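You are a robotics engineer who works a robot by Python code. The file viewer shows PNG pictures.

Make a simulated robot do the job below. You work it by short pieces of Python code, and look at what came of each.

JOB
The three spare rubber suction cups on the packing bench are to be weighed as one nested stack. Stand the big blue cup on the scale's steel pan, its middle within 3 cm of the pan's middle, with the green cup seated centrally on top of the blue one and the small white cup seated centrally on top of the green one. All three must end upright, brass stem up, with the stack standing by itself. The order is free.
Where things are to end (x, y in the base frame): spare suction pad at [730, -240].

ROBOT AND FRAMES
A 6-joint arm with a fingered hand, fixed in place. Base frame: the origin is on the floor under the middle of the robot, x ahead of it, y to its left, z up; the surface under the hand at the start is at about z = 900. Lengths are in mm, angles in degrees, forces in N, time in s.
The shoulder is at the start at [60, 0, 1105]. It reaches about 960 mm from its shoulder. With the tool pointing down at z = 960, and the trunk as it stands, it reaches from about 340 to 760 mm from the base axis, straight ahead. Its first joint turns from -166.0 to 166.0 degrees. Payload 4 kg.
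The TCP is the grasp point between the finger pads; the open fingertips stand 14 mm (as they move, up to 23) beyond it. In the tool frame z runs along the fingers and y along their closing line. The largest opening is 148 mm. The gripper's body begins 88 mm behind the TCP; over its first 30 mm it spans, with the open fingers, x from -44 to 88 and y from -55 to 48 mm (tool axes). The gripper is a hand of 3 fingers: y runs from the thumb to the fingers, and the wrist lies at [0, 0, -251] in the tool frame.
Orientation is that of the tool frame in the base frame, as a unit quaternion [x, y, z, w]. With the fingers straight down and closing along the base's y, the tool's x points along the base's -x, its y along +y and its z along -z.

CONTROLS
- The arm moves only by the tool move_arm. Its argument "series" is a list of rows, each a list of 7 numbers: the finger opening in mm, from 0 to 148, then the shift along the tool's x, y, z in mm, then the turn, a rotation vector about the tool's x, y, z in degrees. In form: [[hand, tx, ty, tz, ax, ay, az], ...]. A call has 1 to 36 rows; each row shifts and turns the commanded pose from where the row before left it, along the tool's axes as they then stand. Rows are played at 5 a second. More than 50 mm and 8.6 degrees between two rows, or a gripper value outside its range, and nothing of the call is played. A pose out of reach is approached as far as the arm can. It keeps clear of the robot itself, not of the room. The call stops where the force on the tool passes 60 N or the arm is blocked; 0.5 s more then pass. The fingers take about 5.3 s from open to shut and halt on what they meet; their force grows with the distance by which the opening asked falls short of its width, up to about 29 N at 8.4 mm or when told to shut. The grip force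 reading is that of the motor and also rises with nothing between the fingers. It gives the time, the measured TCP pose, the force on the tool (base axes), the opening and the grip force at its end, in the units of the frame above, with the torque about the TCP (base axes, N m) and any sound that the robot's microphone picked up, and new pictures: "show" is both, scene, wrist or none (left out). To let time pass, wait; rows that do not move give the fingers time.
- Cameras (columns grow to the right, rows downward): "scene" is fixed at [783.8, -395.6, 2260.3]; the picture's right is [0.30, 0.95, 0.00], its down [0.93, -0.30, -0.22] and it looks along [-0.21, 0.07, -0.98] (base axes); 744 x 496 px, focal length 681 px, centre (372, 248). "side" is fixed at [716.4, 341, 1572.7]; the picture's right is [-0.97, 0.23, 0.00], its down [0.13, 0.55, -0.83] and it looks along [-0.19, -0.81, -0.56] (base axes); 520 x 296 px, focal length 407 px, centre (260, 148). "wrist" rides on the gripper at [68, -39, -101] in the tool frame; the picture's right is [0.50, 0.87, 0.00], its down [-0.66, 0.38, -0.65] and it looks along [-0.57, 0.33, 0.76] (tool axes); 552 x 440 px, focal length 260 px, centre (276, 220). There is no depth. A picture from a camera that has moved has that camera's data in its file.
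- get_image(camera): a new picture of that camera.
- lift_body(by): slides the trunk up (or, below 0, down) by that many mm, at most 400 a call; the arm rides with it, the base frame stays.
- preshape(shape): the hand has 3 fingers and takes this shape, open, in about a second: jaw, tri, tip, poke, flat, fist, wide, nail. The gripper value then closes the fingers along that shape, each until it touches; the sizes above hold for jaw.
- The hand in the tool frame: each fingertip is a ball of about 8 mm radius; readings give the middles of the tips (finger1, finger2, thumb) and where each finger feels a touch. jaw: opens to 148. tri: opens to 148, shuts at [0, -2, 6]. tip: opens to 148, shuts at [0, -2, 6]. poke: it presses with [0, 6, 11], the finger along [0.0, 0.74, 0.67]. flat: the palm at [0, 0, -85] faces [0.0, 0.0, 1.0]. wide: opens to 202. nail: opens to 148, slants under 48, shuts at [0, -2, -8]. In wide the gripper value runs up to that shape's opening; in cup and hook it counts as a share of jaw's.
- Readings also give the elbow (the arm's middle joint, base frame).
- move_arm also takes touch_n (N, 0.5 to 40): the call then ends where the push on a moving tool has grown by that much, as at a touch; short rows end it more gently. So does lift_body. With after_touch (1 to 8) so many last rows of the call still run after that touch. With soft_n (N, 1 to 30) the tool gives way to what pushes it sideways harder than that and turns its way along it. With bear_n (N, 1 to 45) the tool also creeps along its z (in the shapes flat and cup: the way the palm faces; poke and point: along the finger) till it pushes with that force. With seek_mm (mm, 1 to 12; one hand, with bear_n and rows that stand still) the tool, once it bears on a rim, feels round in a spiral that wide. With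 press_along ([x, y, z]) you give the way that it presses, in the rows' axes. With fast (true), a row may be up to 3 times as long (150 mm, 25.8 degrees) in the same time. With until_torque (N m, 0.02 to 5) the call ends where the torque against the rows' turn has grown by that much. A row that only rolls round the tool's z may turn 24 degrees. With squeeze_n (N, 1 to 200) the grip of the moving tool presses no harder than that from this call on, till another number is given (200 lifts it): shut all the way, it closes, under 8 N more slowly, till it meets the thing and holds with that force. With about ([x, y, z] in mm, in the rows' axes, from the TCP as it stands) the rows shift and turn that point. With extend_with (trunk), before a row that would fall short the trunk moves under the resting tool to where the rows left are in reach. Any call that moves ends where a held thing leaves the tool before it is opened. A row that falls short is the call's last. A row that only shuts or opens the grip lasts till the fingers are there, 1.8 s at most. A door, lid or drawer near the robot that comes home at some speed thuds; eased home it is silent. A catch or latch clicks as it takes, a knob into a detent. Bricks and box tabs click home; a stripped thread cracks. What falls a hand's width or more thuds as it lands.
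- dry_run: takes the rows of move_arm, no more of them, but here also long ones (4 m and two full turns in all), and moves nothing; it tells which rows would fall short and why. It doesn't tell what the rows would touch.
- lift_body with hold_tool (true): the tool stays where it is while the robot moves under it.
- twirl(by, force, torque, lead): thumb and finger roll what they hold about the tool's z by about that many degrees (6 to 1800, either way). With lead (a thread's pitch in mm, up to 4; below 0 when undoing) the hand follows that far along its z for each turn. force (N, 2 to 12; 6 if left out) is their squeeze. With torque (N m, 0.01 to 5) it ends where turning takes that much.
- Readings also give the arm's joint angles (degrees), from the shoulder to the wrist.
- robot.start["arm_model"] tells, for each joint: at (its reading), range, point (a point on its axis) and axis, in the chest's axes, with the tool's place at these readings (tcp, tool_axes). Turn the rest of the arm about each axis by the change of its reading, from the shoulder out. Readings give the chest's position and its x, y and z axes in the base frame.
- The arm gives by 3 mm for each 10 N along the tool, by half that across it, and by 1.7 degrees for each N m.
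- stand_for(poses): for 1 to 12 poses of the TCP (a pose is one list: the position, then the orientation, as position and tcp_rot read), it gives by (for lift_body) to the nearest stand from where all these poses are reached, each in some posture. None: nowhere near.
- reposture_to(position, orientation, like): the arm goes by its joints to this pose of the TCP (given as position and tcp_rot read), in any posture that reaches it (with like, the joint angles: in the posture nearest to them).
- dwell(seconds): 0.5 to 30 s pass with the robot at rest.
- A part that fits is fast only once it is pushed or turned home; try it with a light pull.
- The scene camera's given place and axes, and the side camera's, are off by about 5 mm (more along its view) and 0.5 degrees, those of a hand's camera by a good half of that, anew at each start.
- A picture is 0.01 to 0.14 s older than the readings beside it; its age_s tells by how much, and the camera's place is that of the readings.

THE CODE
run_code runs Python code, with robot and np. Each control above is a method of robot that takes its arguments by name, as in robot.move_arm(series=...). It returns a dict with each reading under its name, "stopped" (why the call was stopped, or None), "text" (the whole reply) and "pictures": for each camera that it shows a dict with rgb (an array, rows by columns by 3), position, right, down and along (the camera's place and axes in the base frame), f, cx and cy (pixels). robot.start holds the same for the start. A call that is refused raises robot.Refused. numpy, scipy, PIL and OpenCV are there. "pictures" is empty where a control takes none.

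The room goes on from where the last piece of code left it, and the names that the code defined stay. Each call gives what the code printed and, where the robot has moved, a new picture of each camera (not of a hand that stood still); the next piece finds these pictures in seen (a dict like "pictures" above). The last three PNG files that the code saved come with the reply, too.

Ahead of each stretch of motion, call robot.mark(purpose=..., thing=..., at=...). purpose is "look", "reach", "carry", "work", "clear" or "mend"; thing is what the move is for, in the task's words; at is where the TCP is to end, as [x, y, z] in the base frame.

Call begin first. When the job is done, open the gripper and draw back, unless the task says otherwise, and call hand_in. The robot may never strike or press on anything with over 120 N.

Request:
begin()

```text
The code runs in /workdir/runs/start0.
clock: 0.0
position: [283.3, -400.3, 1193.5]
tcp_rot: [-0.001, 1.0, 0.002, 0.0]
ft_force: [-0.1, 0.6, -0.2]
torque: [0.03, 0.0, -0.01]
gripper_width: 147.9
gripper_force: 0.1
shape: jaw
fingertips: [[70.9, 41.3, 6.1], [-71.2, 40.6, 6.4], [0.2, -81.9, 5.5]]
joint angles: [60.7, 16.2, 0.0, 85.5, -152.0, -93.7, 57.3]
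elbow: [132.7, -125.6, 1471.1]
trunk travel left (down, up): [-536.0, 54.0]
chest position: [0.7, -0.9, 1104.6]
chest axes: [[1.0, 0.0004, 0.0001], [-0.0004, 1.0, 0.0003], [-0.0001, -0.0003, 1.0]]
at 0 s; pictures: scene, wrist, side
```

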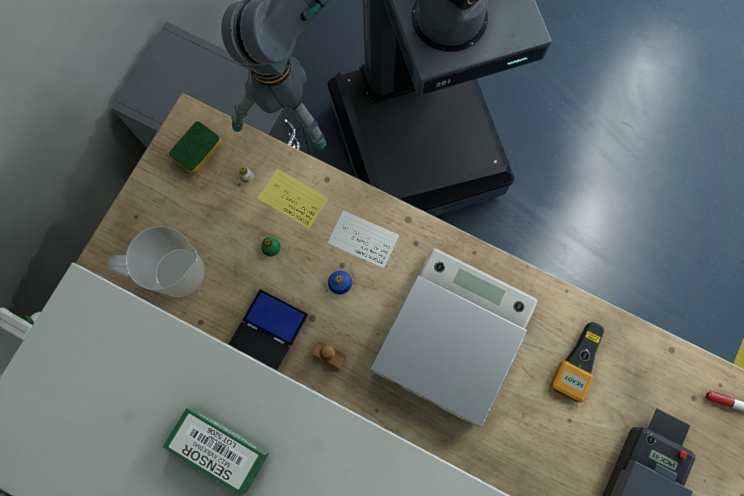

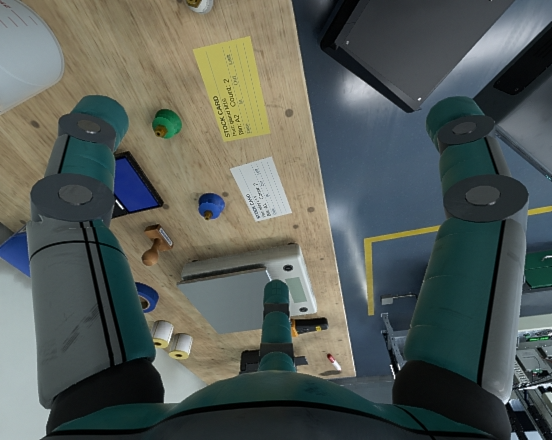

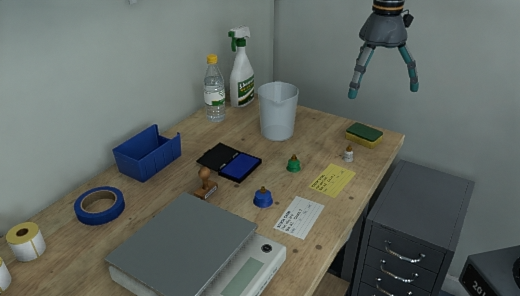

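```python
from PIL import Image
import cv2
S=robot.start
print(S.keys())
print(S['text'])
print(S['arm_model'])
P=S['pictures']
for k,v in P.items():
    print(k,{a:(b if a!='rgb' else b.shape) for a,b in v.items()})
def crop(p,x0,y0,x1,y1,s,name):
    im=Image.fromarray(p['rgb'] if isinstance(p,dict) else p).crop((x0,y0,x1,y1)).resize(((x1-x0)*s,(y1-y0)*s),Image.BICUBIC)
    im.save(name)
crop(P['scene'],220,150,380,310,6,'a.png')
crop(P['side'],230,130,380,230,7,'b.png')
crop(P['wrist'],130,0,290,240,4,'c.png')
```

```text
dict_keys(['stopped', 'text', 'clock', 'position', 'tcp_rot', 'ft_force', 'torque', 'gripper_width', 'gripper_force', 'shape', 'fingertips', 'joint angles', 'elbow', 'trunk travel left (down, up)', 'chest position', 'chest axes', 'pictures', 'arm_model'])
clock: 0.0
position: [283.3, -400.3, 1193.5]
tcp_rot: [-0.001, 1.0, 0.002, 0.0]
ft_force: [-0.1, 0.6, -0.2]
torque: [0.03, 0.0, -0.01]
gripper_width: 147.9
gripper_force: 0.1
shape: jaw
fingertips: [[70.9, 41.3, 6.1], [-71.2, 40.6, 6.4], [0.2, -81.9, 5.5]]
joint angles: [60.7, 16.2, 0.0, 85.5, -152.0, -93.7, 57.3]
elbow: [132.7, -125.6, 1471.1]
trunk travel left (down, up): [-536.0, 54.0]
chest position: [0.7, -0.9, 1104.6]
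chest axes: [[1.0, 0.0004, 0.0001], [-0.0004, 1.0, 0.0003], [-0.0001, -0.0003, 1.0]]
{'at': [60.7, 16.16, 0.0, 85.47, -151.98, -93.67, 57.31], 'range': [[-164.0, 164.0], [-84.0, 118.0], [0.0, 0.0], [2.0, 147.0], [-164.0, 164.0], [-164.0, 164.0], [-172.0, 172.0]], 'point': [[60.1, 0.3, -165.5], [60.1, 0.4, 0.5], [76.2, -28.1, 113.5], [131.2, -126.2, 366.7], [182.8, -218.0, 383.5], [284.4, -399.2, 340.8], [284.4, -399.3, 270.8]], 'axis': [[-0.0001, -0.0003, -1.0], [0.8721, 0.4894, -0.0003], [0.0, 0.0, 0.0], [0.8721, 0.4894, -0.0003], [0.4793, -0.8543, -0.2013], [-0.4671, -0.73, -0.499], [-0.0006, -0.0013, -1.0]], 'slides': [False, False, False, False, False, False, False], 'tcp': [284.3, -399.5, 90.1], 'tool_axes': [[-1.0, -0.0013, 0.0006], [-0.0013, 1.0, -0.0013], [-0.0006, -0.0013, -1.0]]}
scene {'position': array([ 783.8, -395.6, 2260.3]), 'right': array([0.3043, 0.9526, 0.    ]), 'down': array([ 0.9288, -0.2967, -0.2219]), 'along': array([-0.2114,  0.0675, -0.9751]), 'f': 681.4, 'cx': 372.0, 'cy': 248.0, 'age_s': 0.088, 'rgb': (496, 744, 3)}
wrist {'position': array([ 216.6, -440.7, 1295.2]), 'right': array([-5.013e-01,  8.653e-01, -7.000e-04]), 'down': array([0.6551, 0.3799, 0.6531]), 'along': array([ 0.5654,  0.3269, -0.7573]), 'f': 260.4, 'cx': 276.0, 'cy': 220.0, 'age_s': 0.038, 'rgb': (440, 552, 3)}
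side {'position': array([ 716.4,  341. , 1572.7]), 'right': array([-0.9743,  0.2253,  0.    ]), 'down': array([ 0.126 ,  0.5451, -0.8289]), 'along': array([-0.1867, -0.8076, -0.5595]), 'f': 406.6, 'cx': 260.0, 'cy': 148.0, 'age_s': 0.062, 'rgb': (296, 520, 3)}
at 0 s; pictures: a.png, b.png, c.png
```

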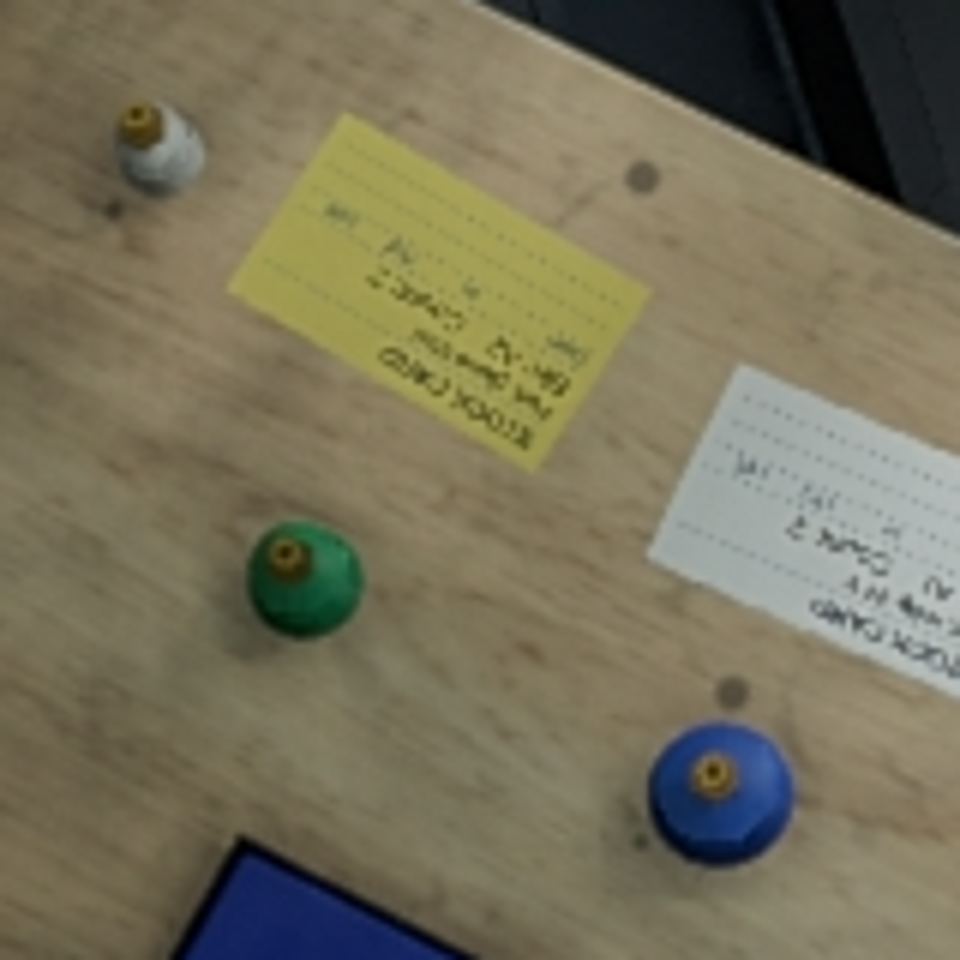

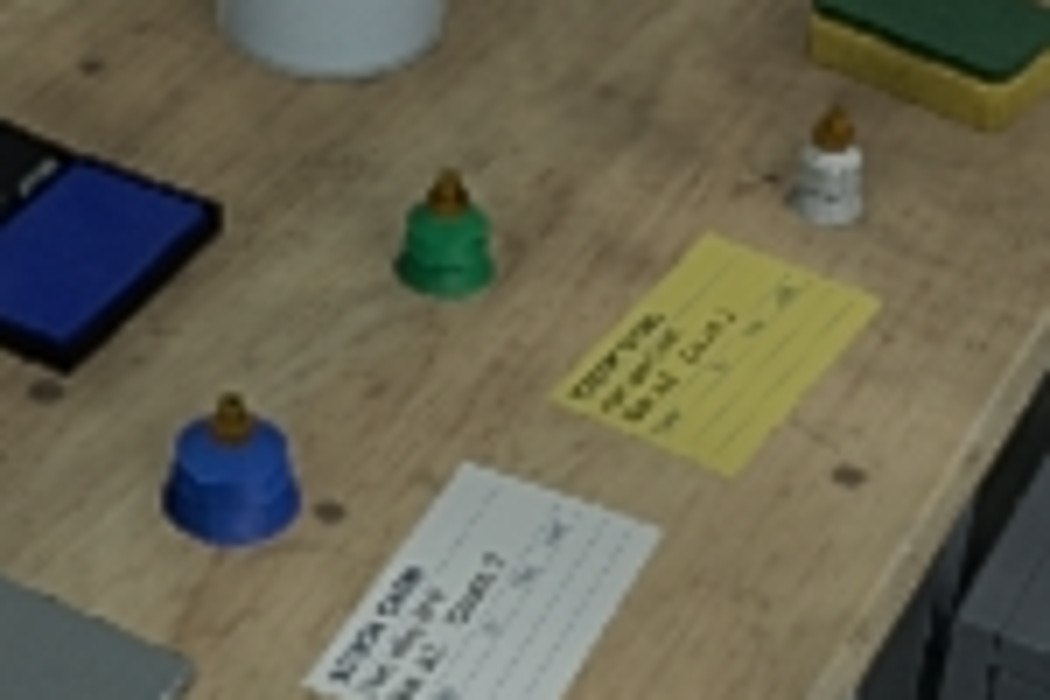

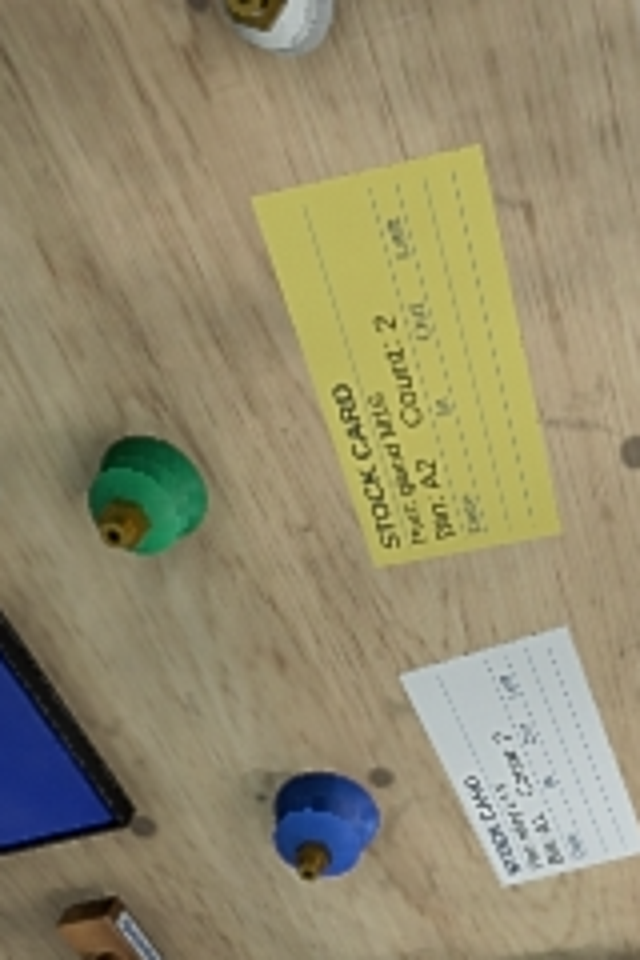

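```python
def ray(p,u,v):
    d=p['along']+p['right']*(u-p['cx'])/p['f']+p['down']*(v-p['cy'])/p['f']
    return np.array(p['position'],float),d/np.linalg.norm(d)
def onz(p,u,v,z):
    o,d=ray(p,u,v); return o+d*(z-o[2])/d[2]
def proj(p,X):
    r=np.array(X,float)-p['position']
    z=r@p['along']
    return np.stack([p['cx']+p['f']*(r@p['right'])/z,p['cy']+p['f']*(r@p['down'])/z],-1)
def tri(obs):
    A=np.zeros((3,3));b=np.zeros(3)
    for p,u,v in obs:
        o,d=ray(p,u,v);M=np.eye(3)-np.outer(d,d);A+=M;b+=M@o
    X=np.linalg.solve(A,b)
    return X.round(1),[ (proj(p,X)-[u,v]).round(1) for p,u,v in obs]
sc=lambda x,y:(P['scene'],220+x/6,150+y/6)
sd=lambda x,y:(P['side'],230+x/7,130+y/7)
wr=lambda x,y:(P['wrist'],130+x/4,y/4)
F={'blue tip':[sc(713,771),sd(231,400),wr(311,872)],
'green tip':[sc(286,552),sd(450,177),wr(114,536)],
'white tip':[sc(137,115),sd(836,110)],
'y1':[sc(346,113),sd(882,300),wr(480,144)],
'y2':[sc(228,291),sd(708,231),wr(252,198)],
'y3':[sc(535,472),sd(549,401),wr(376,568)],
'y4':[sc(652,291),sd(732,477),wr(562,533)],
'w1':[sc(742,364),sd(663,528),wr(567,627)],
'w2':[sc(648,556),sd(465,461),wr(401,676)],
'knot':[sc(732,692),sd(329,512),wr(381,777)]}
for k,o in F.items(): print(k,tri(o), tri(o[:2])[0], tri([o[0],o[-1]])[0], tri(o[1:])[0] if len(o)>2 else '')
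crop(P['scene'],360,235,550,435,5,'a.png')
crop(P['side'],90,180,300,296,5,'b.png')
crop(P['wrist'],165,230,335,345,6,'c.png')
```

```text
blue tip (array([ 537.3, -391.8,  946.5]), [array([-3.3,  0.9]), array([0.9, 1.3]), array([1.6, 2.5])]) [ 540.3 -385.3  956.6] [ 537.2 -390.3  941.5] [ 536.9 -397.   944.6]
green tip (array([ 424.6, -503.8,  947.7]), [array([-3. ,  0.8]), array([0.9, 0.5]), array([2.8, 3.1])]) [ 428.1 -497.4  954.6] [ 423.5 -503.2  946. ] [ 424.6 -509.4  944.8]
white tip (array([ 268.7, -504. ,  957. ]), [array([0.1, 0.9]), array([ 0.6, -0.2])]) [ 268.7 -504.   957. ] [ 268.7 -504.   957. ] 
y1 (array([ 267.7, -444.8,  905.9]), [array([-3.1,  0.7]), array([0.9, 0.4]), array([2.7, 4.4])]) [ 272.6 -438.4  913.4] [ 266.  -444.1  900.1] [ 266.5 -450.2  902.6]
y2 (array([ 316.9, -501. ,  906.4]), [array([-3.1,  0.3]), array([0.8, 0.5]), array([2.7, 4.6])]) [ 321.7 -494.5  913.8] [ 315.6 -500.7  902. ] [ 315.6 -506.9  903. ]
y3 (array([ 411.4, -418.8,  903.1]), [array([-3.1,  0.9]), array([0.6, 0.5]), array([2.7, 2.5])]) [ 414.7 -412.4  911.1] [ 410.9 -418.2  899.8] [ 411.  -424.   900.6]
y4 (array([ 362.1, -362.3,  904. ]), [array([-3.2,  1. ]), array([0.7, 0.8]), array([2.4, 2.7])]) [ 366.3 -355.9  913.2] [ 361.5 -360.7  897.5] [ 361.4 -367.5  901.8]
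w1 (array([ 396.1, -341. ,  904.4]), [array([-3.6,  0.8]), array([0.7, 1.2]), array([2.2, 2.9])]) [ 400.7 -334.1  915.4] [ 396.  -338.8  896.1] [ 395.  -346.6  902.5]
w2 (array([ 451.6, -391.1,  904. ]), [array([-3.4,  1. ]), array([0.9, 1. ]), array([2.1, 2.6])]) [ 455.3 -384.3  914. ] [ 451.2 -389.8  898.8] [ 451.1 -396.6  901.7]
knot (array([ 505.4, -377.7,  902.4]), [array([-3.3,  1.1]), array([0.8, 1. ]), array([2.1, 2.3])]) [ 508.5 -371.   912.3] [ 505.2 -376.5  898. ] [ 505.3 -383.1  900. ]
at 0 s; pictures: a.png, b.png, c.png
```

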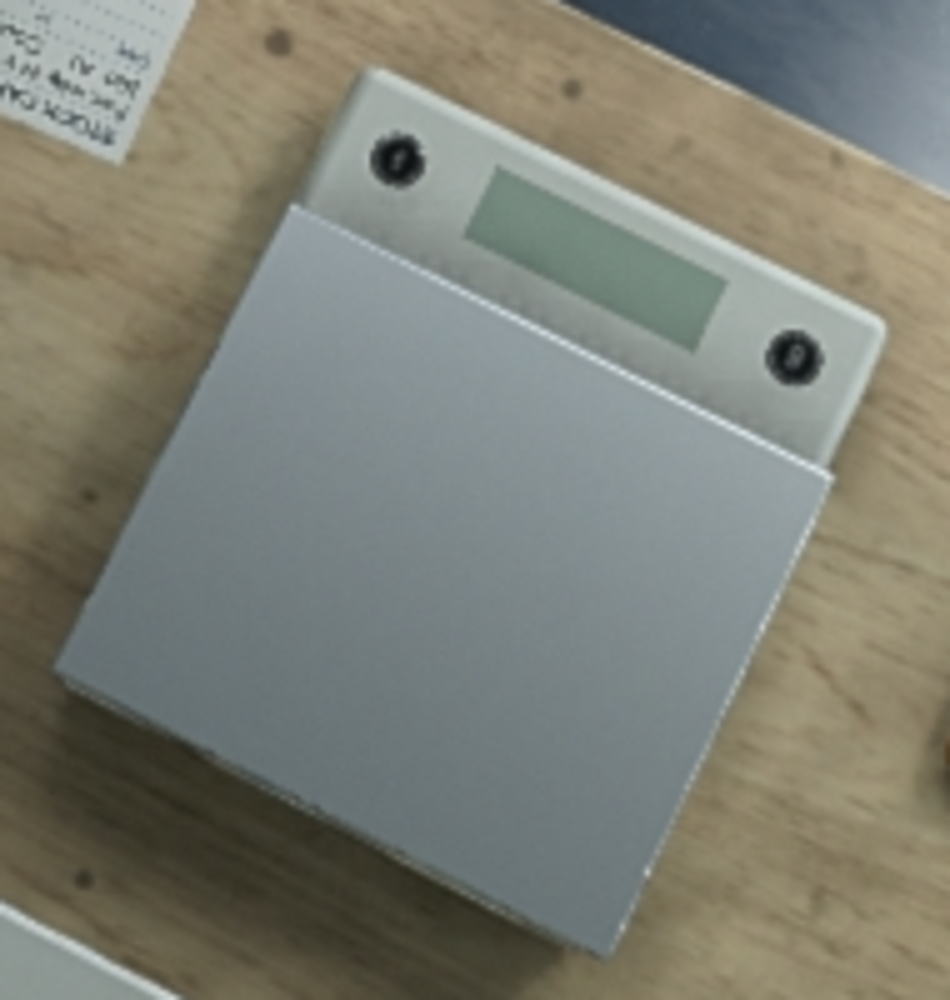

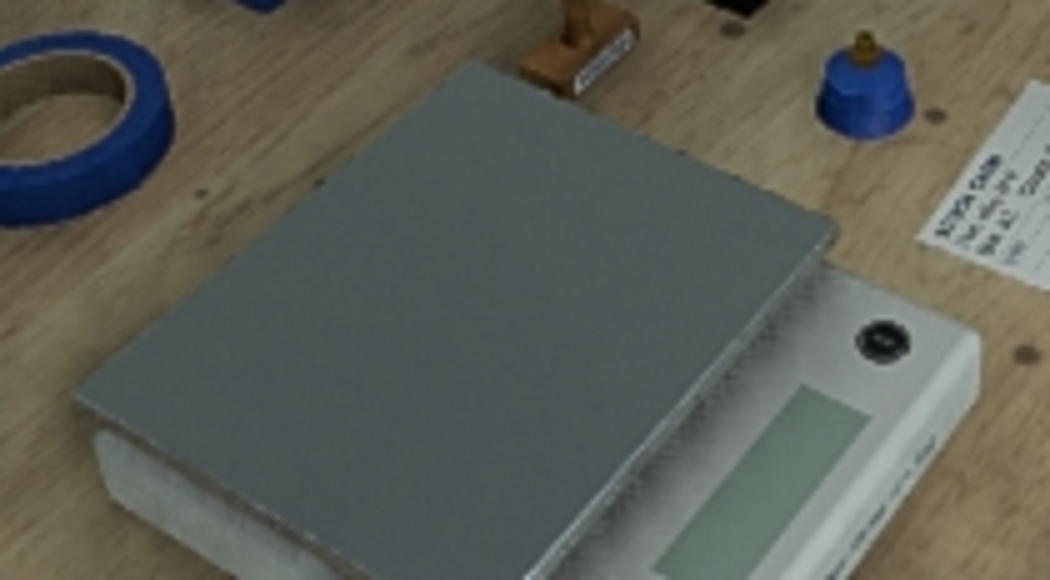

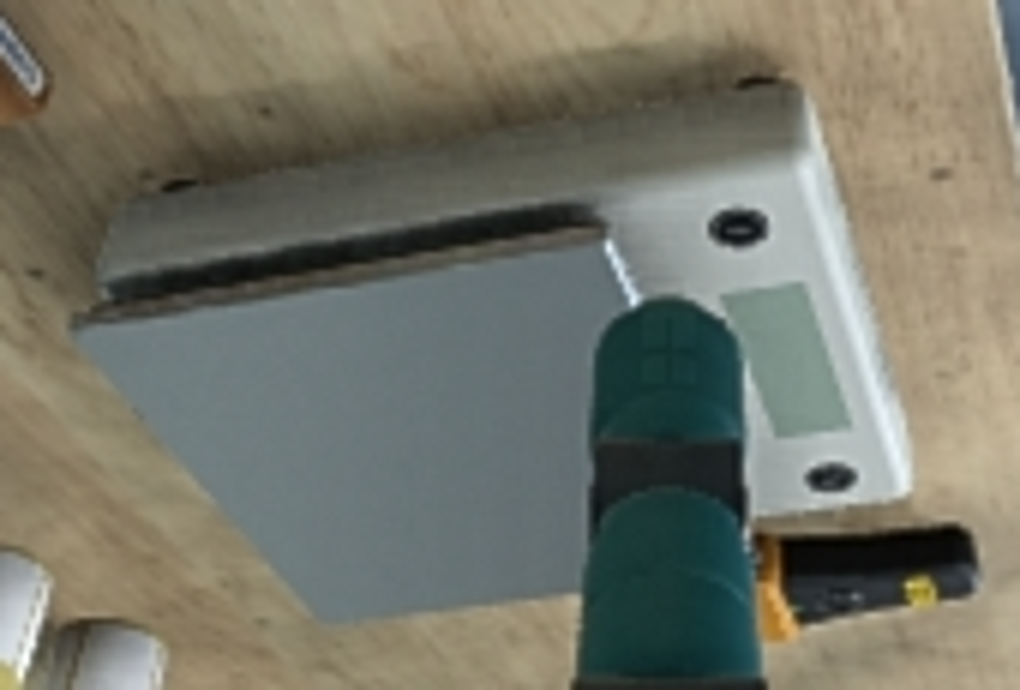

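```python
from scipy.spatial.transform import Rotation as R
from scipy.optimize import least_squares
sc2=lambda x,y:(P['scene'],360+x/5,235+y/5)
sd2=lambda x,y:(P['side'],90+x/5,180+y/5)
wr2=lambda x,y:(P['wrist'],165+x/6,230+y/6)
F.update({'p1':[sc2(293,206),sd2(835,218),wr2(607,238)],
'p2':[sc2(54,667),sd2(470,59),wr2(72,330)],
'p3':[sc2(611,955),sd2(72,393),wr2(322,627)],
'btn':[sc2(398,160),sd2(884,339),wr2(738,228)],
'd1':[sc2(499,166),sd2(873,415),wr2(806,282)],
'd2':[sc2(463,236),sd2(804,383),wr2(719,295)],
})
for k in ['p1','p2','p3','btn','d1','d2']: print(k,tri(F[k]))
Rt=R.from_quat(S['tcp_rot']); 
tips=[np.array(S['position'])+Rt.apply(t) for t in S['fingertips']]
for t in tips: print(t.round(1),proj(P['scene'],t).round(1),proj(P['side'],t).round(1),proj(P['wrist'],t).round(1))
crop(P['scene'],210,60,350,170,7,'a.png')
crop(P['side'],330,0,440,110,8,'b.png')
crop(P['side'],0,0,300,240,3,'c.png')
for uv in [(0,237),(205,106),(298,107),(405,134)]: print(onz(P['side'],*uv,900).round())
for z in (1200,1300,1400,1500): print(z,onz(P['scene'],75,264,z).round(),onz(P['scene'],505,496,z).round())
```

```text
p1 (array([ 584.6, -246.7,  972.9]), [array([-4.3,  1.3]), array([1. , 2.4]), array([1.5, 3. ])])
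p2 (array([ 723.1, -385.4,  972. ]), [array([-3.5,  1.1]), array([0.9, 1.6]), array([1.4, 2.2])])
p3 (array([ 884.2, -224.5,  972.8]), [array([-4.3,  1.5]), array([0.2, 1.7]), array([1.9, 1.7])])
btn (array([ 577. , -198.6,  952.8]), [array([-3.8,  1.2]), array([0.4, 1.9]), array([2. , 2.2])])
d1 (array([ 590.7, -161.7,  953.1]), [array([-3.8,  1. ]), array([0.2, 2.2]), array([1.7, 2.2])])
d2 (array([ 613. , -184.2,  952.5]), [array([-3.8,  1.2]), array([0.2, 1.9]), array([2., 2.])])
[ 212.3 -359.1 1187.6] [290.9  71.1] [414.9  89.5] [455.3 116.3]
[ 354.4 -359.5 1187.3] [314.4 145.5] [353.3  96.3] [277.7 290.8]
[ 283.3 -482.2 1187.7] [232.4 128.4] [360.1  70.1] [105.2 115.6]
[1138. -415.  900.]
[ 620. -929.  900.]
[ 306. -848.  900.]
[  34. -604.  900.]
1200 [ 435. -779. 1200.] [ 971. -250. 1200.]
1300 [ 468. -743. 1300.] [ 953. -263. 1300.]
1400 [ 501. -707. 1400.] [ 935. -277. 1400.]
1500 [ 534. -671. 1500.] [ 918. -291. 1500.]
at 0 s; pictures: a.png, b.png, c.png
```

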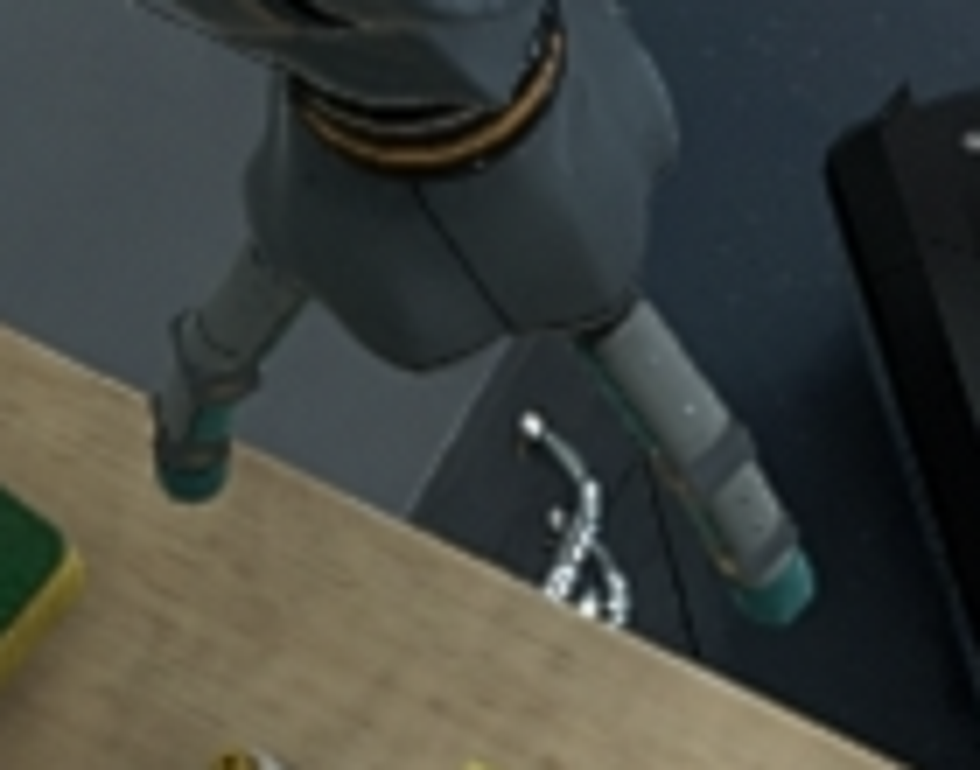

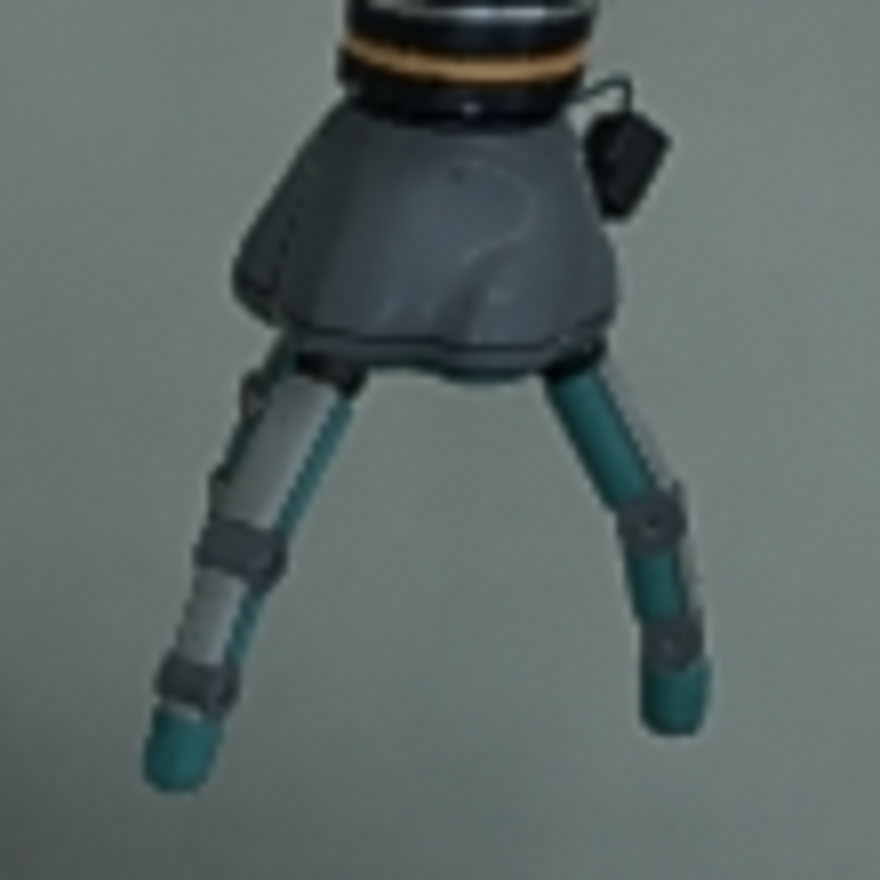

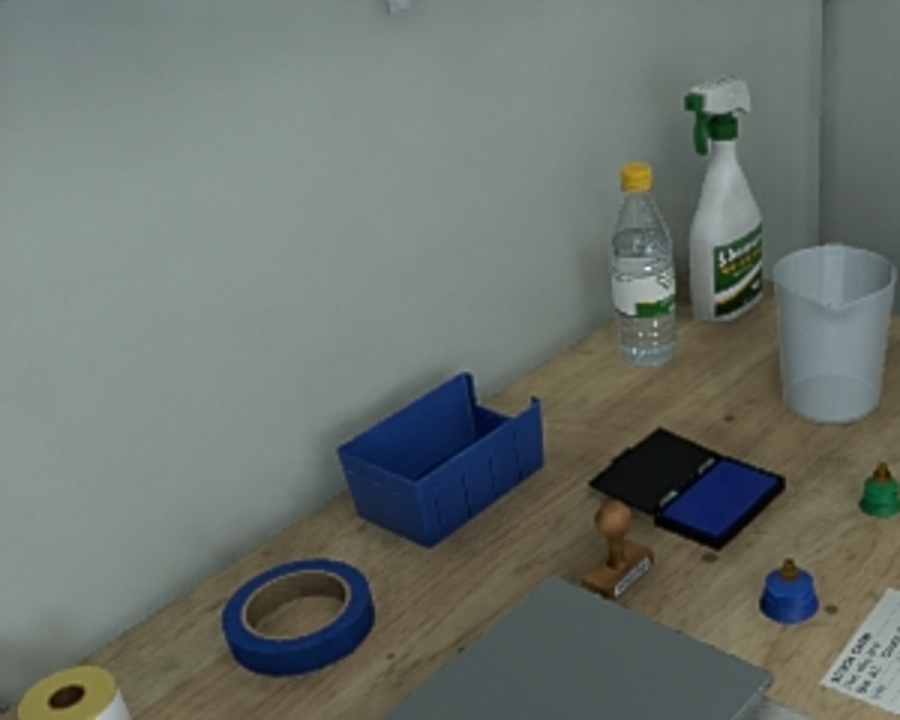

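```python
def adj(p,x):
    q=dict(p); r=R.from_rotvec(np.radians(x[3:6]))
    q['position']=p['position']+x[:3]
    for k in('right','down','along'): q[k]=r.apply(p[k])
    return q
names=list(F); X0=np.array([tri(F[k])[0] for k in names])
camn={id(P[k]):i for i,k in enumerate(['scene','side','wrist'])}
known=[(0,tips[2],(237.1,126.9)),(0,tips[1],(321.1,144.3)),(1,tips[0],(414.1,88.4)),(1,tips[1],(352.1,95.2))]
flat=['y1','y2','y3','y4','w1','w2','knot']
def res(x):
    cs=[adj(P[k],x[6*i:6*i+6]) for i,k in enumerate(['scene','side','wrist'])]
    X=x[19:].reshape(-1,3); r=[]
    for k,Xk in zip(names,X):
        for p,u,v in F[k]: r+=list((proj(cs[camn[id(p)]],Xk)-[u,v])/0.4)
        if k in flat: r.append((Xk[2]-x[18])/0.3)
    for i,Xk,uv in known: r+=list((proj(cs[i],Xk)-uv)/0.8)
    r+=list(x[0:3]/5)+list(x[3:6]/.4)+list(x[6:9]/5)+list(x[9:12]/.4)+list(x[12:15]/2.5)+list(x[15:18]/.25)
    r.append((x[18]-900)/5)
    return np.array(r)
o=least_squares(res,np.r_[np.zeros(18),900,X0.ravel()])
print(o.cost,o.x[:18].reshape(3,6).round(2),o.x[18])
for k,Xk in zip(names,o.x[19:].reshape(-1,3)): print(k,Xk.round(1))
CA={k:o.x[6*i:6*i+6] for i,k in enumerate(['scene','side','wrist'])}
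C={k:adj(P[k],CA[k]) for k in CA}
pc=[onz(C['scene'],*sc2(*uv)[1:],970) for uv in [(293,206),(54,667),(611,955),(833,478)]]
print(np.round(pc),np.mean(pc,0))
for yaw in (0,-30,-60,30,60,90,-90,180):
    q=(R.from_euler('z',yaw,degrees=True)*R.from_quat([0,1,0,0])).as_quat()
    print(yaw,robot.stand_for(poses=[[730,-240,z,*q] for z in (985,1040,1100)])['text'])
```

```text
17.915829167078407 [[-1.04 -4.49 -2.82 -0.27  0.03  0.01]
 [-0.4   1.27 -5.12 -0.22 -0.03 -0.16]
 [-1.45 -0.64  2.44  0.15 -0.1   0.12]] 901.840329458248
blue tip [ 536.2 -395.3  945.6]
green tip [ 423.7 -508.3  945.9]
white tip [ 261.9 -515.1  946.5]
y1 [ 265.5 -449.3  901.8]
y2 [ 315.1 -506.2  901.8]
y3 [ 410.4 -422.9  901.8]
y4 [ 360.9 -366.   901.8]
w1 [ 394.9 -344.6  901.9]
w2 [ 450.6 -394.9  901.9]
knot [ 504.4 -381.4  901.8]
p1 [ 583.4 -250.1  972.4]
p2 [ 721.8 -388.9  972. ]
p3 [ 882.3 -227.5  973.4]
btn [ 575.7 -201.9  952.4]
d1 [ 589.4 -165.1  952.9]
d2 [ 611.6 -187.5  952.3]
[[ 583. -249.  970.]
 [ 721. -389.  970.]
 [ 882. -227.  970.]
 [ 744.  -88.  970.]] [ 732.71184232 -238.23038701  970.        ]
0 by: None
-30 by: None
-60 by: None
30 by: None
60 by: None
90 by: None
-90 by: None
180 by: None
at 0 s; pictures: scene, wrist, side
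```

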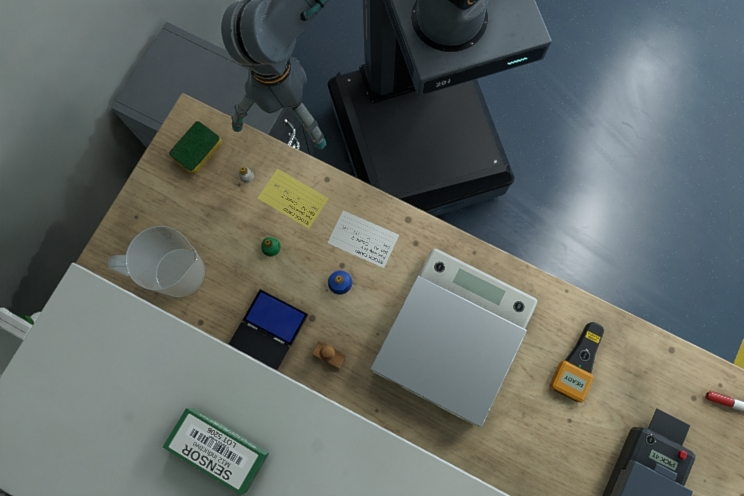

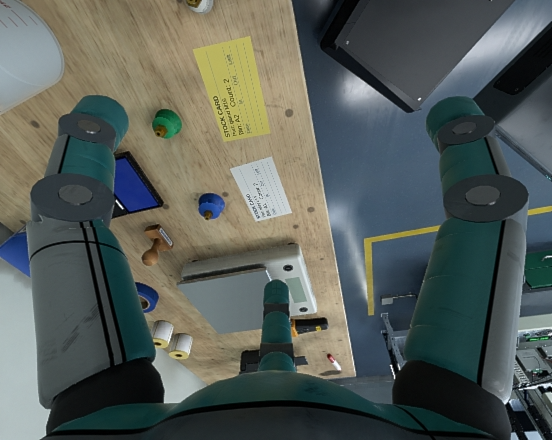

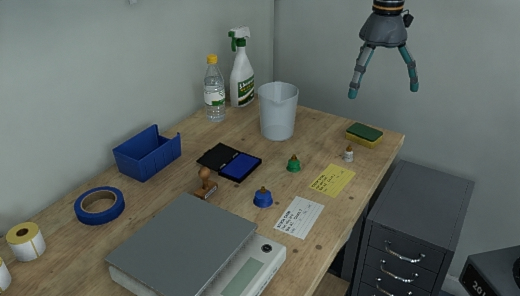

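```python
AM=S['arm_model']
ch=np.array(S['chest position']);chA=np.array(S['chest axes']).T
def fk(q,lift=0):
    Rm=np.eye(3);t=np.zeros(3);pts=[]
    for i in range(7):
        a=np.array(AM['axis'][i]);p=np.array(AM['point'][i])
        pts.append(Rm@p+t)
        if np.linalg.norm(a)<.5: continue
        Ri=R.from_rotvec(a/np.linalg.norm(a)*np.radians(q[i]-AM['at'][i])).as_matrix()
        t=Rm@(p-Ri@p)+t;Rm=Rm@Ri
    tcp=Rm@np.array(AM['tcp'])+t
    off=ch+[0,0,lift]
    return chA@tcp+off,R.from_matrix(chA@Rm@np.array(AM['tool_axes']).T),np.array(pts)@chA.T+off
idx=[0,1,3,4,5,6]
lo=np.array(AM['range'])[idx,0];hi=np.array(AM['range'])[idx,1]
def ik(p,r,q0=None,lift=0):
    q0=np.array(AM['at'] if q0 is None else q0,float)
    def f(x):
        q=q0.copy();q[idx]=x;a,b,_=fk(q,lift)
        return np.r_[a-p,(b*r.inv()).as_rotvec()*300]
    o=least_squares(f,np.clip(q0[idx],lo+.01,hi-.01),bounds=(lo,hi))
    q=q0.copy();q[idx]=o.x
    return q.round(1),round(float(np.linalg.norm(o.fun)),1)
DOWN=R.from_quat([0,1,0,0])
def rot(yaw): return R.from_euler('z',yaw,degrees=True)*DOWN
for p in [(536,-395,920),(424,-508,920),(262,-515,920),(730,-240,985),(730,-240,1040),(730,-240,1100),(720,-235,985),(720,-235,1040),(720,-235,1100)]:
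    print(p,[ik(np.array(p),rot(0),lift=l) for l in (0,50)])
for xy in [(730,-240),(725,-237),(720,-235),(715,-233),(710,-231)]:
    print(xy,[robot.stand_for(poses=[[*xy,z,*rot(0).as_quat()]])['by'] for z in (985,1010,1040,1070,1100)])
```

```text
(536, -395, 920) [(array([  39.7,   53.1,    0. ,   70.2, -161.8,  -66.5,   68.5]), 0.0), (array([  39.7,   57.3,    0. ,   71.3, -163.8,  -60.2,   66.5]), 0.0)]
(424, -508, 920) [(array([  54.4,   54.1,    0. ,   67.9, -161.3,  -68. ,   54.2]), 0.0), (array([  54.4,   58.2,    0. ,   69.1, -163.4,  -61.7,   52.2]), 0.0)]
(262, -515, 920) [(array([  69.1,   44.6,    0. ,   88.6, -164. ,  -55. ,   34.5]), 5.9), (array([  69.6,   49.5,    0. ,   89.2, -164. ,  -48.9,   30.8]), 11.8)]
(730, -240, 985) [(array([  19.7,   74. ,    0. ,   12.4, -143.1, -112.7,  107.2]), 11.3), (array([  19.7,   78. ,    0. ,   12.4, -145.5, -108. ,  104.8]), 5.6)]
(730, -240, 1040) [(array([  19.7,   69.7,    0. ,   12.4, -140.5, -117.4,  109.8]), 20.6), (array([  19.7,   73.6,    0. ,   12.4, -142.9, -113.1,  107.5]), 12.0)]
(730, -240, 1100) [(array([  19.7,   65. ,    0. ,   12.4, -137.9, -122. ,  112.4]), 34.4), (array([  19.7,   68.9,    0. ,   12.4, -140.1, -118.2,  110.2]), 22.6)]
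(720, -235, 985) [(array([  19.6,   73.9,    0. ,   12.4, -142.2, -114.3,  108.2]), 2.9), (array([  19.6,   72.7,    0. ,   24.3, -149.2,  -99.9,  101.2]), 0.0)]
(720, -235, 1040) [(array([  19.6,   69.5,    0. ,   12.4, -139.6, -119.2,  110.8]), 12.3), (array([  19.6,   73.5,    0. ,   12.4, -142. , -114.8,  108.4]), 3.6)]
(720, -235, 1100) [(array([  19.6,   64.8,    0. ,   12.4, -136.8, -123.9,  113.6]), 26.2), (array([  19.6,   68.7,    0. ,   12.4, -139.1, -120. ,  111.3]), 14.4)]
(730, -240) [None, None, None, None, None]
(725, -237) [None, None, None, None, None]
(720, -235) [None, None, None, None, None]
(715, -233) [None, None, None, None, None]
(710, -231) [None, None, None, None, None]
at 0 s; pictures: scene, wrist, side
```

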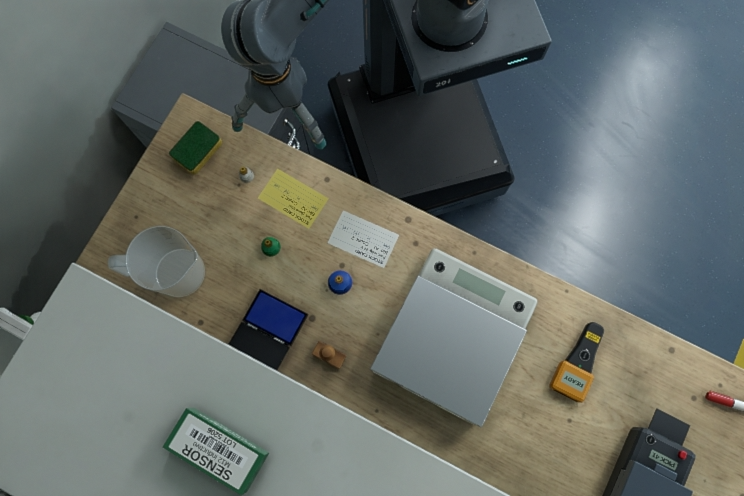

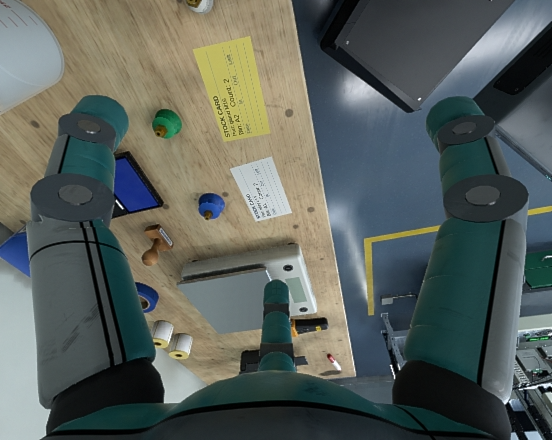

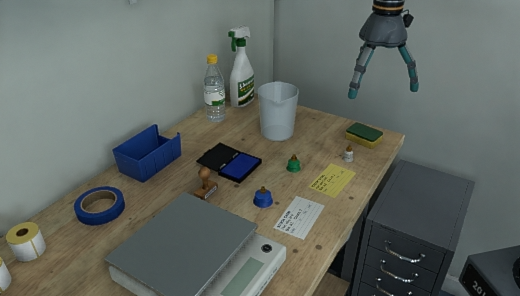

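```python
def radial(p): return np.degrees(np.arctan2(p[1],p[0]-60))
def ori(az,lean,roll=0):
    # lean outward along azimuth az; roll about the tool's own axis (as a base yaw)
    return R.from_euler('z',az,degrees=True)*R.from_euler('y',-lean,degrees=True)*rot(roll)
print(ori(0,10).apply([0,0,1]))
for lean in (8,10,12,15,18):
    print('lean',lean)
    for p in [(536,-395,922),(424,-508,922),(262,-515,922),(728,-239,990),(728,-239,1050),(728,-239,1085)]:
        r=ori(radial(p),lean)
        print('  ',p,[ik(np.array(p),r,lift=l) for l in (0,50)],robot.stand_for(poses=[[*p,*r.as_quat()]])['by'])
```

```text
[ 0.17364818  0.         -0.98480775]
lean 8
   (536, -395, 922) [(array([  40.5,   48.6,    0. ,   79.9, -164. ,  -51.3,  101. ]), 9.1), (array([  40.9,   53.1,    0. ,   80.8, -164. ,  -45.1,   97.2]), 13.7)] 0.0
   (424, -508, 922) [(array([  55.1,   49.5,    0. ,   78.1, -164. ,  -52.5,  101.6]), 8.1), (array([  55.5,   53.9,    0. ,   78.9, -164. ,  -46.4,   98. ]), 12.9)] 0.0
   (262, -515, 922) [(array([  70.2,   40.7,    0. ,   97.4, -164. ,  -40. ,   94. ]), 15.9), (array([  70.4,   45.6,    0. ,   98.9, -164. ,  -32.2,   89.5]), 17.7)] 0.0
   (728, -239, 990) [(array([  19.7,   60.8,    0. ,   40.8, -155.9,  -83.5,  114.1]), 0.0), (array([  19.7,   62.8,    0. ,   45.7, -159. ,  -74.9,  111. ]), 0.0)] None
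   (728, -239, 1050) [(array([  19.7,   61.2,    0. ,   28.9, -149.9,  -98.4,  120.1]), 0.0), (array([  19.7,   60.6,    0. ,   39.4, -155.2,  -85.5,  114.9]), 0.0)] None
   (728, -239, 1085) [(array([  19.7,   65.8,    0. ,   12.4, -142.1, -114.6,  127.9]), 2.5), (array([  19.7,   60.6,    0. ,   33. , -151.9,  -93.8,  118.2]), 0.0)] None
lean 10
   (536, -395, 922) [(array([  40.8,   47.6,    0. ,   82.4, -164. ,  -47.3,   98.5]), 12.0), (array([  41.1,   52.1,    0. ,   83.6, -164. ,  -40.6,   94.6]), 15.6)] 0.0
   (424, -508, 922) [(array([  55.4,   48.4,    0. ,   80.5, -164. ,  -48.5,   99.2]), 11.2), (array([  55.8,   52.9,    0. ,   81.6, -164. ,  -42. ,   95.4]), 15.0)] 0.0
   (262, -515, 922) [(array([  70.4,   39.8,    0. ,   99.8, -164. ,  -35.8,   91.5]), 16.8), (array([  70.5,   44.9,    0. ,  101.4, -164. ,  -27.7,   87. ]), 17.3)] 0.0
   (728, -239, 990) [(array([  19.7,   58.4,    0. ,   46.1, -158.2,  -77.3,  111.8]), 0.0), (array([  19.7,   60.7,    0. ,   50.4, -161. ,  -69.2,  109.1]), 0.0)] None
   (728, -239, 1050) [(array([  19.7,   57.6,    0. ,   36.9, -153.4,  -90. ,  116.6]), 0.0), (array([  19.7,   58.1,    0. ,   45. , -157.5,  -79.1,  112.5]), 0.0)] None
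   (728, -239, 1085) [(array([  19.7,   59.3,    0. ,   26.7, -148.7, -101.2,  121.3]), 0.0), (array([  19.7,   57.5,    0. ,   39.8, -154.8,  -86.4,  115.2]), 0.0)] None
lean 12
   (536, -395, 922) [(array([  41. ,   46.6,    0. ,   85. , -164. ,  -43. ,   96. ]), 14.2), (array([  41.3,   51.1,    0. ,   86.4, -164. ,  -35.9,   91.8]), 16.7)] 0.0
   (424, -508, 922) [(array([  55.7,   47.4,    0. ,   83.1, -164. ,  -44.3,   96.7]), 13.6), (array([  55.9,   51.9,    0. ,   84.5, -164. ,  -37.3,   92.6]), 16.4)] 0.0
   (262, -515, 922) [(array([  70.5,   39. ,    0. ,  102.2, -164. ,  -31.4,   89. ]), 17.0), (array([  70.4,   44.2,    0. ,  103.7, -164. ,  -23.3,   84.6]), 16.3)] 0.0
   (728, -239, 990) [(array([  19.7,   56.4,    0. ,   50.8, -160.2,  -71.6,  109.9]), 0.0), (array([  19.7,   59. ,    0. ,   54.5, -162.7,  -63.8,  107.3]), 0.0)] 0.0
   (728, -239, 1050) [(array([  19.7,   54.9,    0. ,   42.9, -156. ,  -83.3,  114. ]), 0.0), (array([  19.7,   56. ,    0. ,   49.8, -159.6,  -73.3,  110.4]), 0.0)] None
   (728, -239, 1085) [(array([  19.7,   55.4,    0. ,   35.4, -152.5,  -92.2,  117.5]), 0.0), (array([  19.7,   55. ,    0. ,   45.3, -157.2,  -80. ,  112.8]), 0.0)] None
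lean 15
   (536, -395, 922) [(array([  41.3,   45.2,    0. ,   89. , -164. ,  -36.3,   92. ]), 16.2), (array([  41.4,   49.8,    0. ,   90.4, -164. ,  -28.9,   87.9]), 16.9)] 0.0
   (424, -508, 922) [(array([  56. ,   46. ,    0. ,   87.2, -164. ,  -37.5,   92.7]), 15.9), (array([  56.1,   50.6,    0. ,   88.6, -164. ,  -30.2,   88.6]), 16.9)] 0.0
   (262, -515, 922) [(array([  70.5,   37.9,    0. ,  105.7, -164. ,  -24.9,   85.4]), 16.2), (array([  70.2,   43.4,    0. ,  106.8, -164. ,  -16.9,   81.4]), 13.7)] 0.0
   (728, -239, 990) [(array([  19.7,   53.8,    0. ,   56.9, -162.7,  -63.7,  107.3]), 0.0), (array([  19.9,   57. ,    0. ,   59.4, -164. ,  -57.1,  104.5]), 3.1)] 0.0
   (728, -239, 1050) [(array([  19.7,   51.6,    0. ,   50.2, -159.2,  -74.4,  110.8]), 0.0), (array([  19.7,   53.3,    0. ,   56. , -162.2,  -65.4,  107.8]), 0.0)] 0.0
   (728, -239, 1085) [(array([  19.7,   51.3,    0. ,   44.4, -156.5,  -82. ,  113.5]), 0.0), (array([  19.7,   52. ,    0. ,   52.2, -160.2,  -71.5,  109.8]), 0.0)] None
lean 18
   (536, -395, 922) [(array([  41.4,   43.9,    0. ,   92.9, -164. ,  -29.4,   88.2]), 16.5), (array([  41.3,   48.8,    0. ,   94.1, -164. ,  -22. ,   84.2]), 15.4)] 0.0
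   (424, -508, 922) [(array([  56.1,   44.7,    0. ,   91.2, -164. ,  -30.6,   88.8]), 16.4), (array([  56. ,   49.5,    0. ,   92.4, -164. ,  -23.3,   84.8]), 15.7)] 0.0
   (262, -515, 922) [(array([  70.3,   37. ,    0. ,  108.8, -164. ,  -18.5,   82.2]), 13.9), (array([  69.8,   42.8,    0. ,  109.6, -164. ,  -10.9,   78.5]), 9.9)] 0.0
   (728, -239, 990) [(array([  19.9,   51.8,    0. ,   61.5, -164. ,  -57.1,  104.5]), 3.1), (array([  20.4,   55.3,    0. ,   63.6, -164. ,  -51. ,  100.9]), 9.0)] 0.0
   (728, -239, 1050) [(array([  19.7,   48.9,    0. ,   56.4, -161.8,  -66.5,  108.2]), 0.0), (array([  19.8,   51.2,    0. ,   61. , -164. ,  -58.3,  105.2]), 1.6)] 0.0
   (728, -239, 1085) [(array([  19.7,   48.2,    0. ,   51.5, -159.5,  -73.4,  110.5]), 0.0), (array([  19.7,   49.4,    0. ,   58.1, -162.7,  -63.8,  107.3]), 0.0)] 0.0
at 0 s; pictures: scene, wrist, side
```

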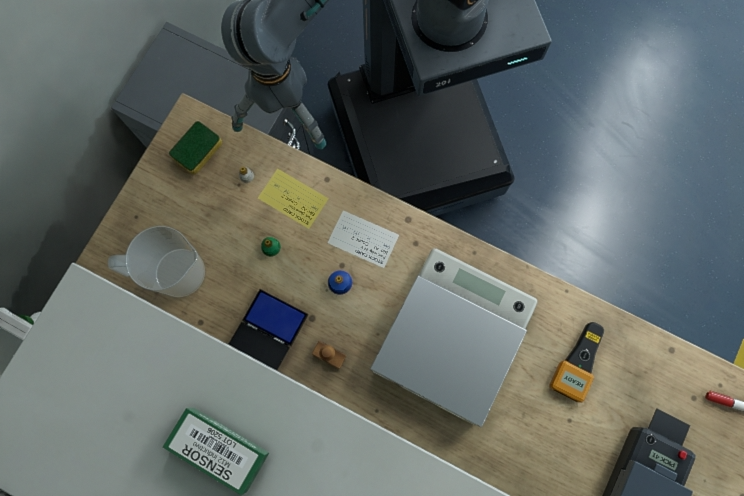

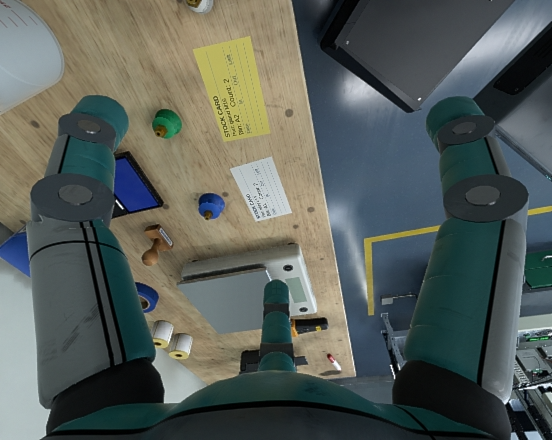

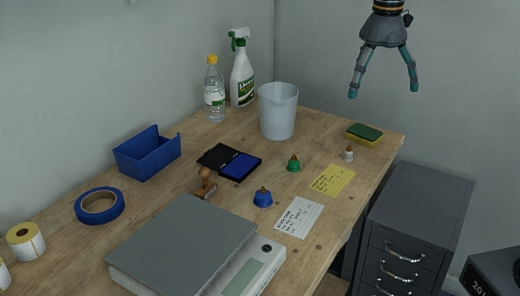

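```python
def rel(p0,r0,p1,r1,g):
    return [float(g),*map(float,r0.inv().apply(np.array(p1,float)-p0)),*map(float,np.degrees((r0.inv()*r1).as_rotvec()))]
def rows_of(p0,r0,path):
    rows=[];p0=np.array(p0,float)
    for p,r,g in path:
        rows.append(rel(p0,r0,p,r,g));p0=np.array(p,float);r0=r
    return rows
cp=np.array(S['position'],float);cr=R.from_quat(S['tcp_rot'])
for lean in (12,):
  for p in [(536,-395,920),(424,-508,920),(262,-515,920),(728,-239,990),(728,-239,1085)]:
    print(p)
    for az in (-120,-90,-20,0,20,40):
        print('   ',az,ik(np.array(p),ori(az,lean)))
for lean in (8,10,12,14):
  for z in (990,1050,1085):
    path=[((650,-260,1100),ori(-20,lean),100),((728,-239,z),ori(-20,lean),100)]
    print(lean,z,robot.dry_run(series=rows_of(cp,cr,path))['text'])
```

```text
(536, -395, 920)
    -120 (array([  42.3,   48.6,    0. ,   81.7, -164. ,  -50.5,  172. ]), 84.0)
    -90 (array([  39.3,   52.6,    0. ,   69.6, -164. ,  -64.4,  158.9]), 51.5)
    -20 (array([  41.5,   46.8,    0. ,   85.1, -161.6,  -43. ,   74.3]), 0.0)
    0 (array([  43. ,   48.1,    0. ,   82.4, -155. ,  -48.1,   50.8]), 0.0)
    20 (array([  44.1,   50. ,    0. ,   78.2, -150.6,  -55.4,   31.1]), 0.0)
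    40 (array([  44.5,   52.5,    0. ,   72.7, -147.9,  -63.9,   14.3]), 0.0)
(424, -508, 920)
    -120 (array([  54.4,   53.4,    0. ,   68.5, -164. ,  -65.3,  172. ]), 53.9)
    -90 (array([  54.9,   50.8,    0. ,   74.3, -164. ,  -56.5,  139.1]), 44.8)
    -20 (array([  57.3,   48.5,    0. ,   81.5, -156.4,  -47.7,   57.3]), 0.0)
    0 (array([  58.5,   50.3,    0. ,   77.5, -151.5,  -54.5,   36.8]), 0.0)
    20 (array([  59.1,   52.7,    0. ,   72.2, -148.3,  -62.9,   19.3]), 0.0)
    40 (array([  59.2,   55.5,    0. ,   65.9, -146.5,  -71.9,    4. ]), 0.0)
(262, -515, 920)
    -120 (array([  70.1,   42.2,    0. ,   92.9, -164. ,  -46.8,  148.8]), 63.5)
    -90 (array([  70.7,   39.5,    0. ,  101.2, -164. ,  -33.1,  110.7]), 39.7)
    -20 (array([  73. ,   41.1,    0. ,   97.8, -152.7,  -40.5,   34.2]), 0.0)
    0 (array([  73.9,   42.9,    0. ,   93.8, -149.8,  -48. ,   15.6]), 0.0)
    20 (array([  74.1,   45. ,    0. ,   89.2, -148.9,  -55.8,   -0.4]), 0.0)
    40 (array([  73.6,   47.2,    0. ,   84.5, -149.3,  -63.3,  -15. ]), 0.0)
(728, -239, 990)
    -120 (array([  26. ,   47.6,    0. ,   76.7, -155. ,  -46.6,  172. ]), 169.4)
    -90 (array([  20.3,   55.1,    0. ,   54.8, -164. ,  -70.5,  172. ]), 72.1)
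    -20 (array([  19.7,   56.4,    0. ,   50.8, -160.2,  -71.6,  110.2]), 0.0)
    0 (array([  21.2,   57.1,    0. ,   49.1, -154.6,  -73.8,   87.6]), 0.0)
    20 (array([  22.5,   59.6,    0. ,   43.9, -148.4,  -80.3,   67.7]), 0.0)
    40 (array([  23.5,   64.3,    0. ,   33.7, -141.7,  -91.7,   51.8]), 0.0)
(728, -239, 1085)
    -120 (array([  26.9,   40.5,    0. ,   74.9, -153.7,  -54.2,  172. ]), 188.1)
    -90 (array([  20.5,   48.3,    0. ,   53.1, -162. ,  -77.6,  172. ]), 86.4)
    -20 (array([  19.7,   55.4,    0. ,   35.4, -152.6,  -92.2,  117.8]), 0.0)
    0 (array([  21.2,   56.7,    0. ,   32.7, -146.9,  -95.1,   97.1]), 0.0)
    20 (array([  22.5,   62.1,    0. ,   20.9, -138. , -106.8,   81.8]), 0.0)
    40 (array([  23.5,   66.2,    0. ,   12.4, -130.3, -116.4,   67.1]), 9.1)
8 990 every row is in reach
fingertips at the last pose, as now bent (base frame): [[678.0, -178.0, 974.0], [810.0, -226.0, 994.0], [702.0, -317.0, 984.0]]
8 1050 every row is in reach
fingertips at the last pose, as now bent (base frame): [[678.0, -177.0, 1034.0], [810.0, -225.0, 1054.0], [702.0, -317.0, 1044.0]]
8 1085 would fall short: row 2 (row 2: the arm is stretched; short by 4.0 mm and 0.0 degrees; the last pose is in reach with the trunk moved by 50.0 mm; with extend_with the robot looks for a place from which the rows are in reach)
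fingertips at the last pose, as now bent (base frame): [[678.0, -177.0, 1069.0], [810.0, -225.0, 1088.0], [702.0, -317.0, 1079.0]]
10 990 every row is in reach
fingertips at the last pose, as now bent (base frame): [[678.0, -178.0, 971.0], [810.0, -226.0, 996.0], [702.0, -317.0, 984.0]]
10 1050 every row is in reach
fingertips at the last pose, as now bent (base frame): [[678.0, -178.0, 1031.0], [810.0, -225.0, 1056.0], [702.0, -317.0, 1044.0]]
10 1085 every row is in reach
fingertips at the last pose, as now bent (base frame): [[678.0, -177.0, 1066.0], [810.0, -225.0, 1091.0], [702.0, -317.0, 1079.0]]
12 990 every row is in reach
fingertips at the last pose, as now bent (base frame): [[679.0, -178.0, 969.0], [809.0, -226.0, 998.0], [702.0, -317.0, 984.0]]
12 1050 every row is in reach
fingertips at the last pose, as now bent (base frame): [[679.0, -178.0, 1029.0], [809.0, -225.0, 1058.0], [702.0, -317.0, 1044.0]]
12 1085 every row is in reach
fingertips at the last pose, as now bent (base frame): [[679.0, -178.0, 1064.0], [809.0, -225.0, 1093.0], [702.0, -317.0, 1079.0]]
14 990 every row is in reach
fingertips at the last pose, as now bent (base frame): [[680.0, -178.0, 966.0], [809.0, -225.0, 1001.0], [702.0, -317.0, 984.0]]
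14 1050 every row is in reach
fingertips at the last pose, as now bent (base frame): [[680.0, -178.0, 1026.0], [809.0, -225.0, 1061.0], [702.0, -317.0, 1044.0]]
14 1085 every row is in reach
fingertips at the last pose, as now bent (base frame): [[680.0, -178.0, 1061.0], [809.0, -225.0, 1096.0], [702.0, -317.0, 1079.0]]
at 0 s; pictures: scene, wrist, side
```

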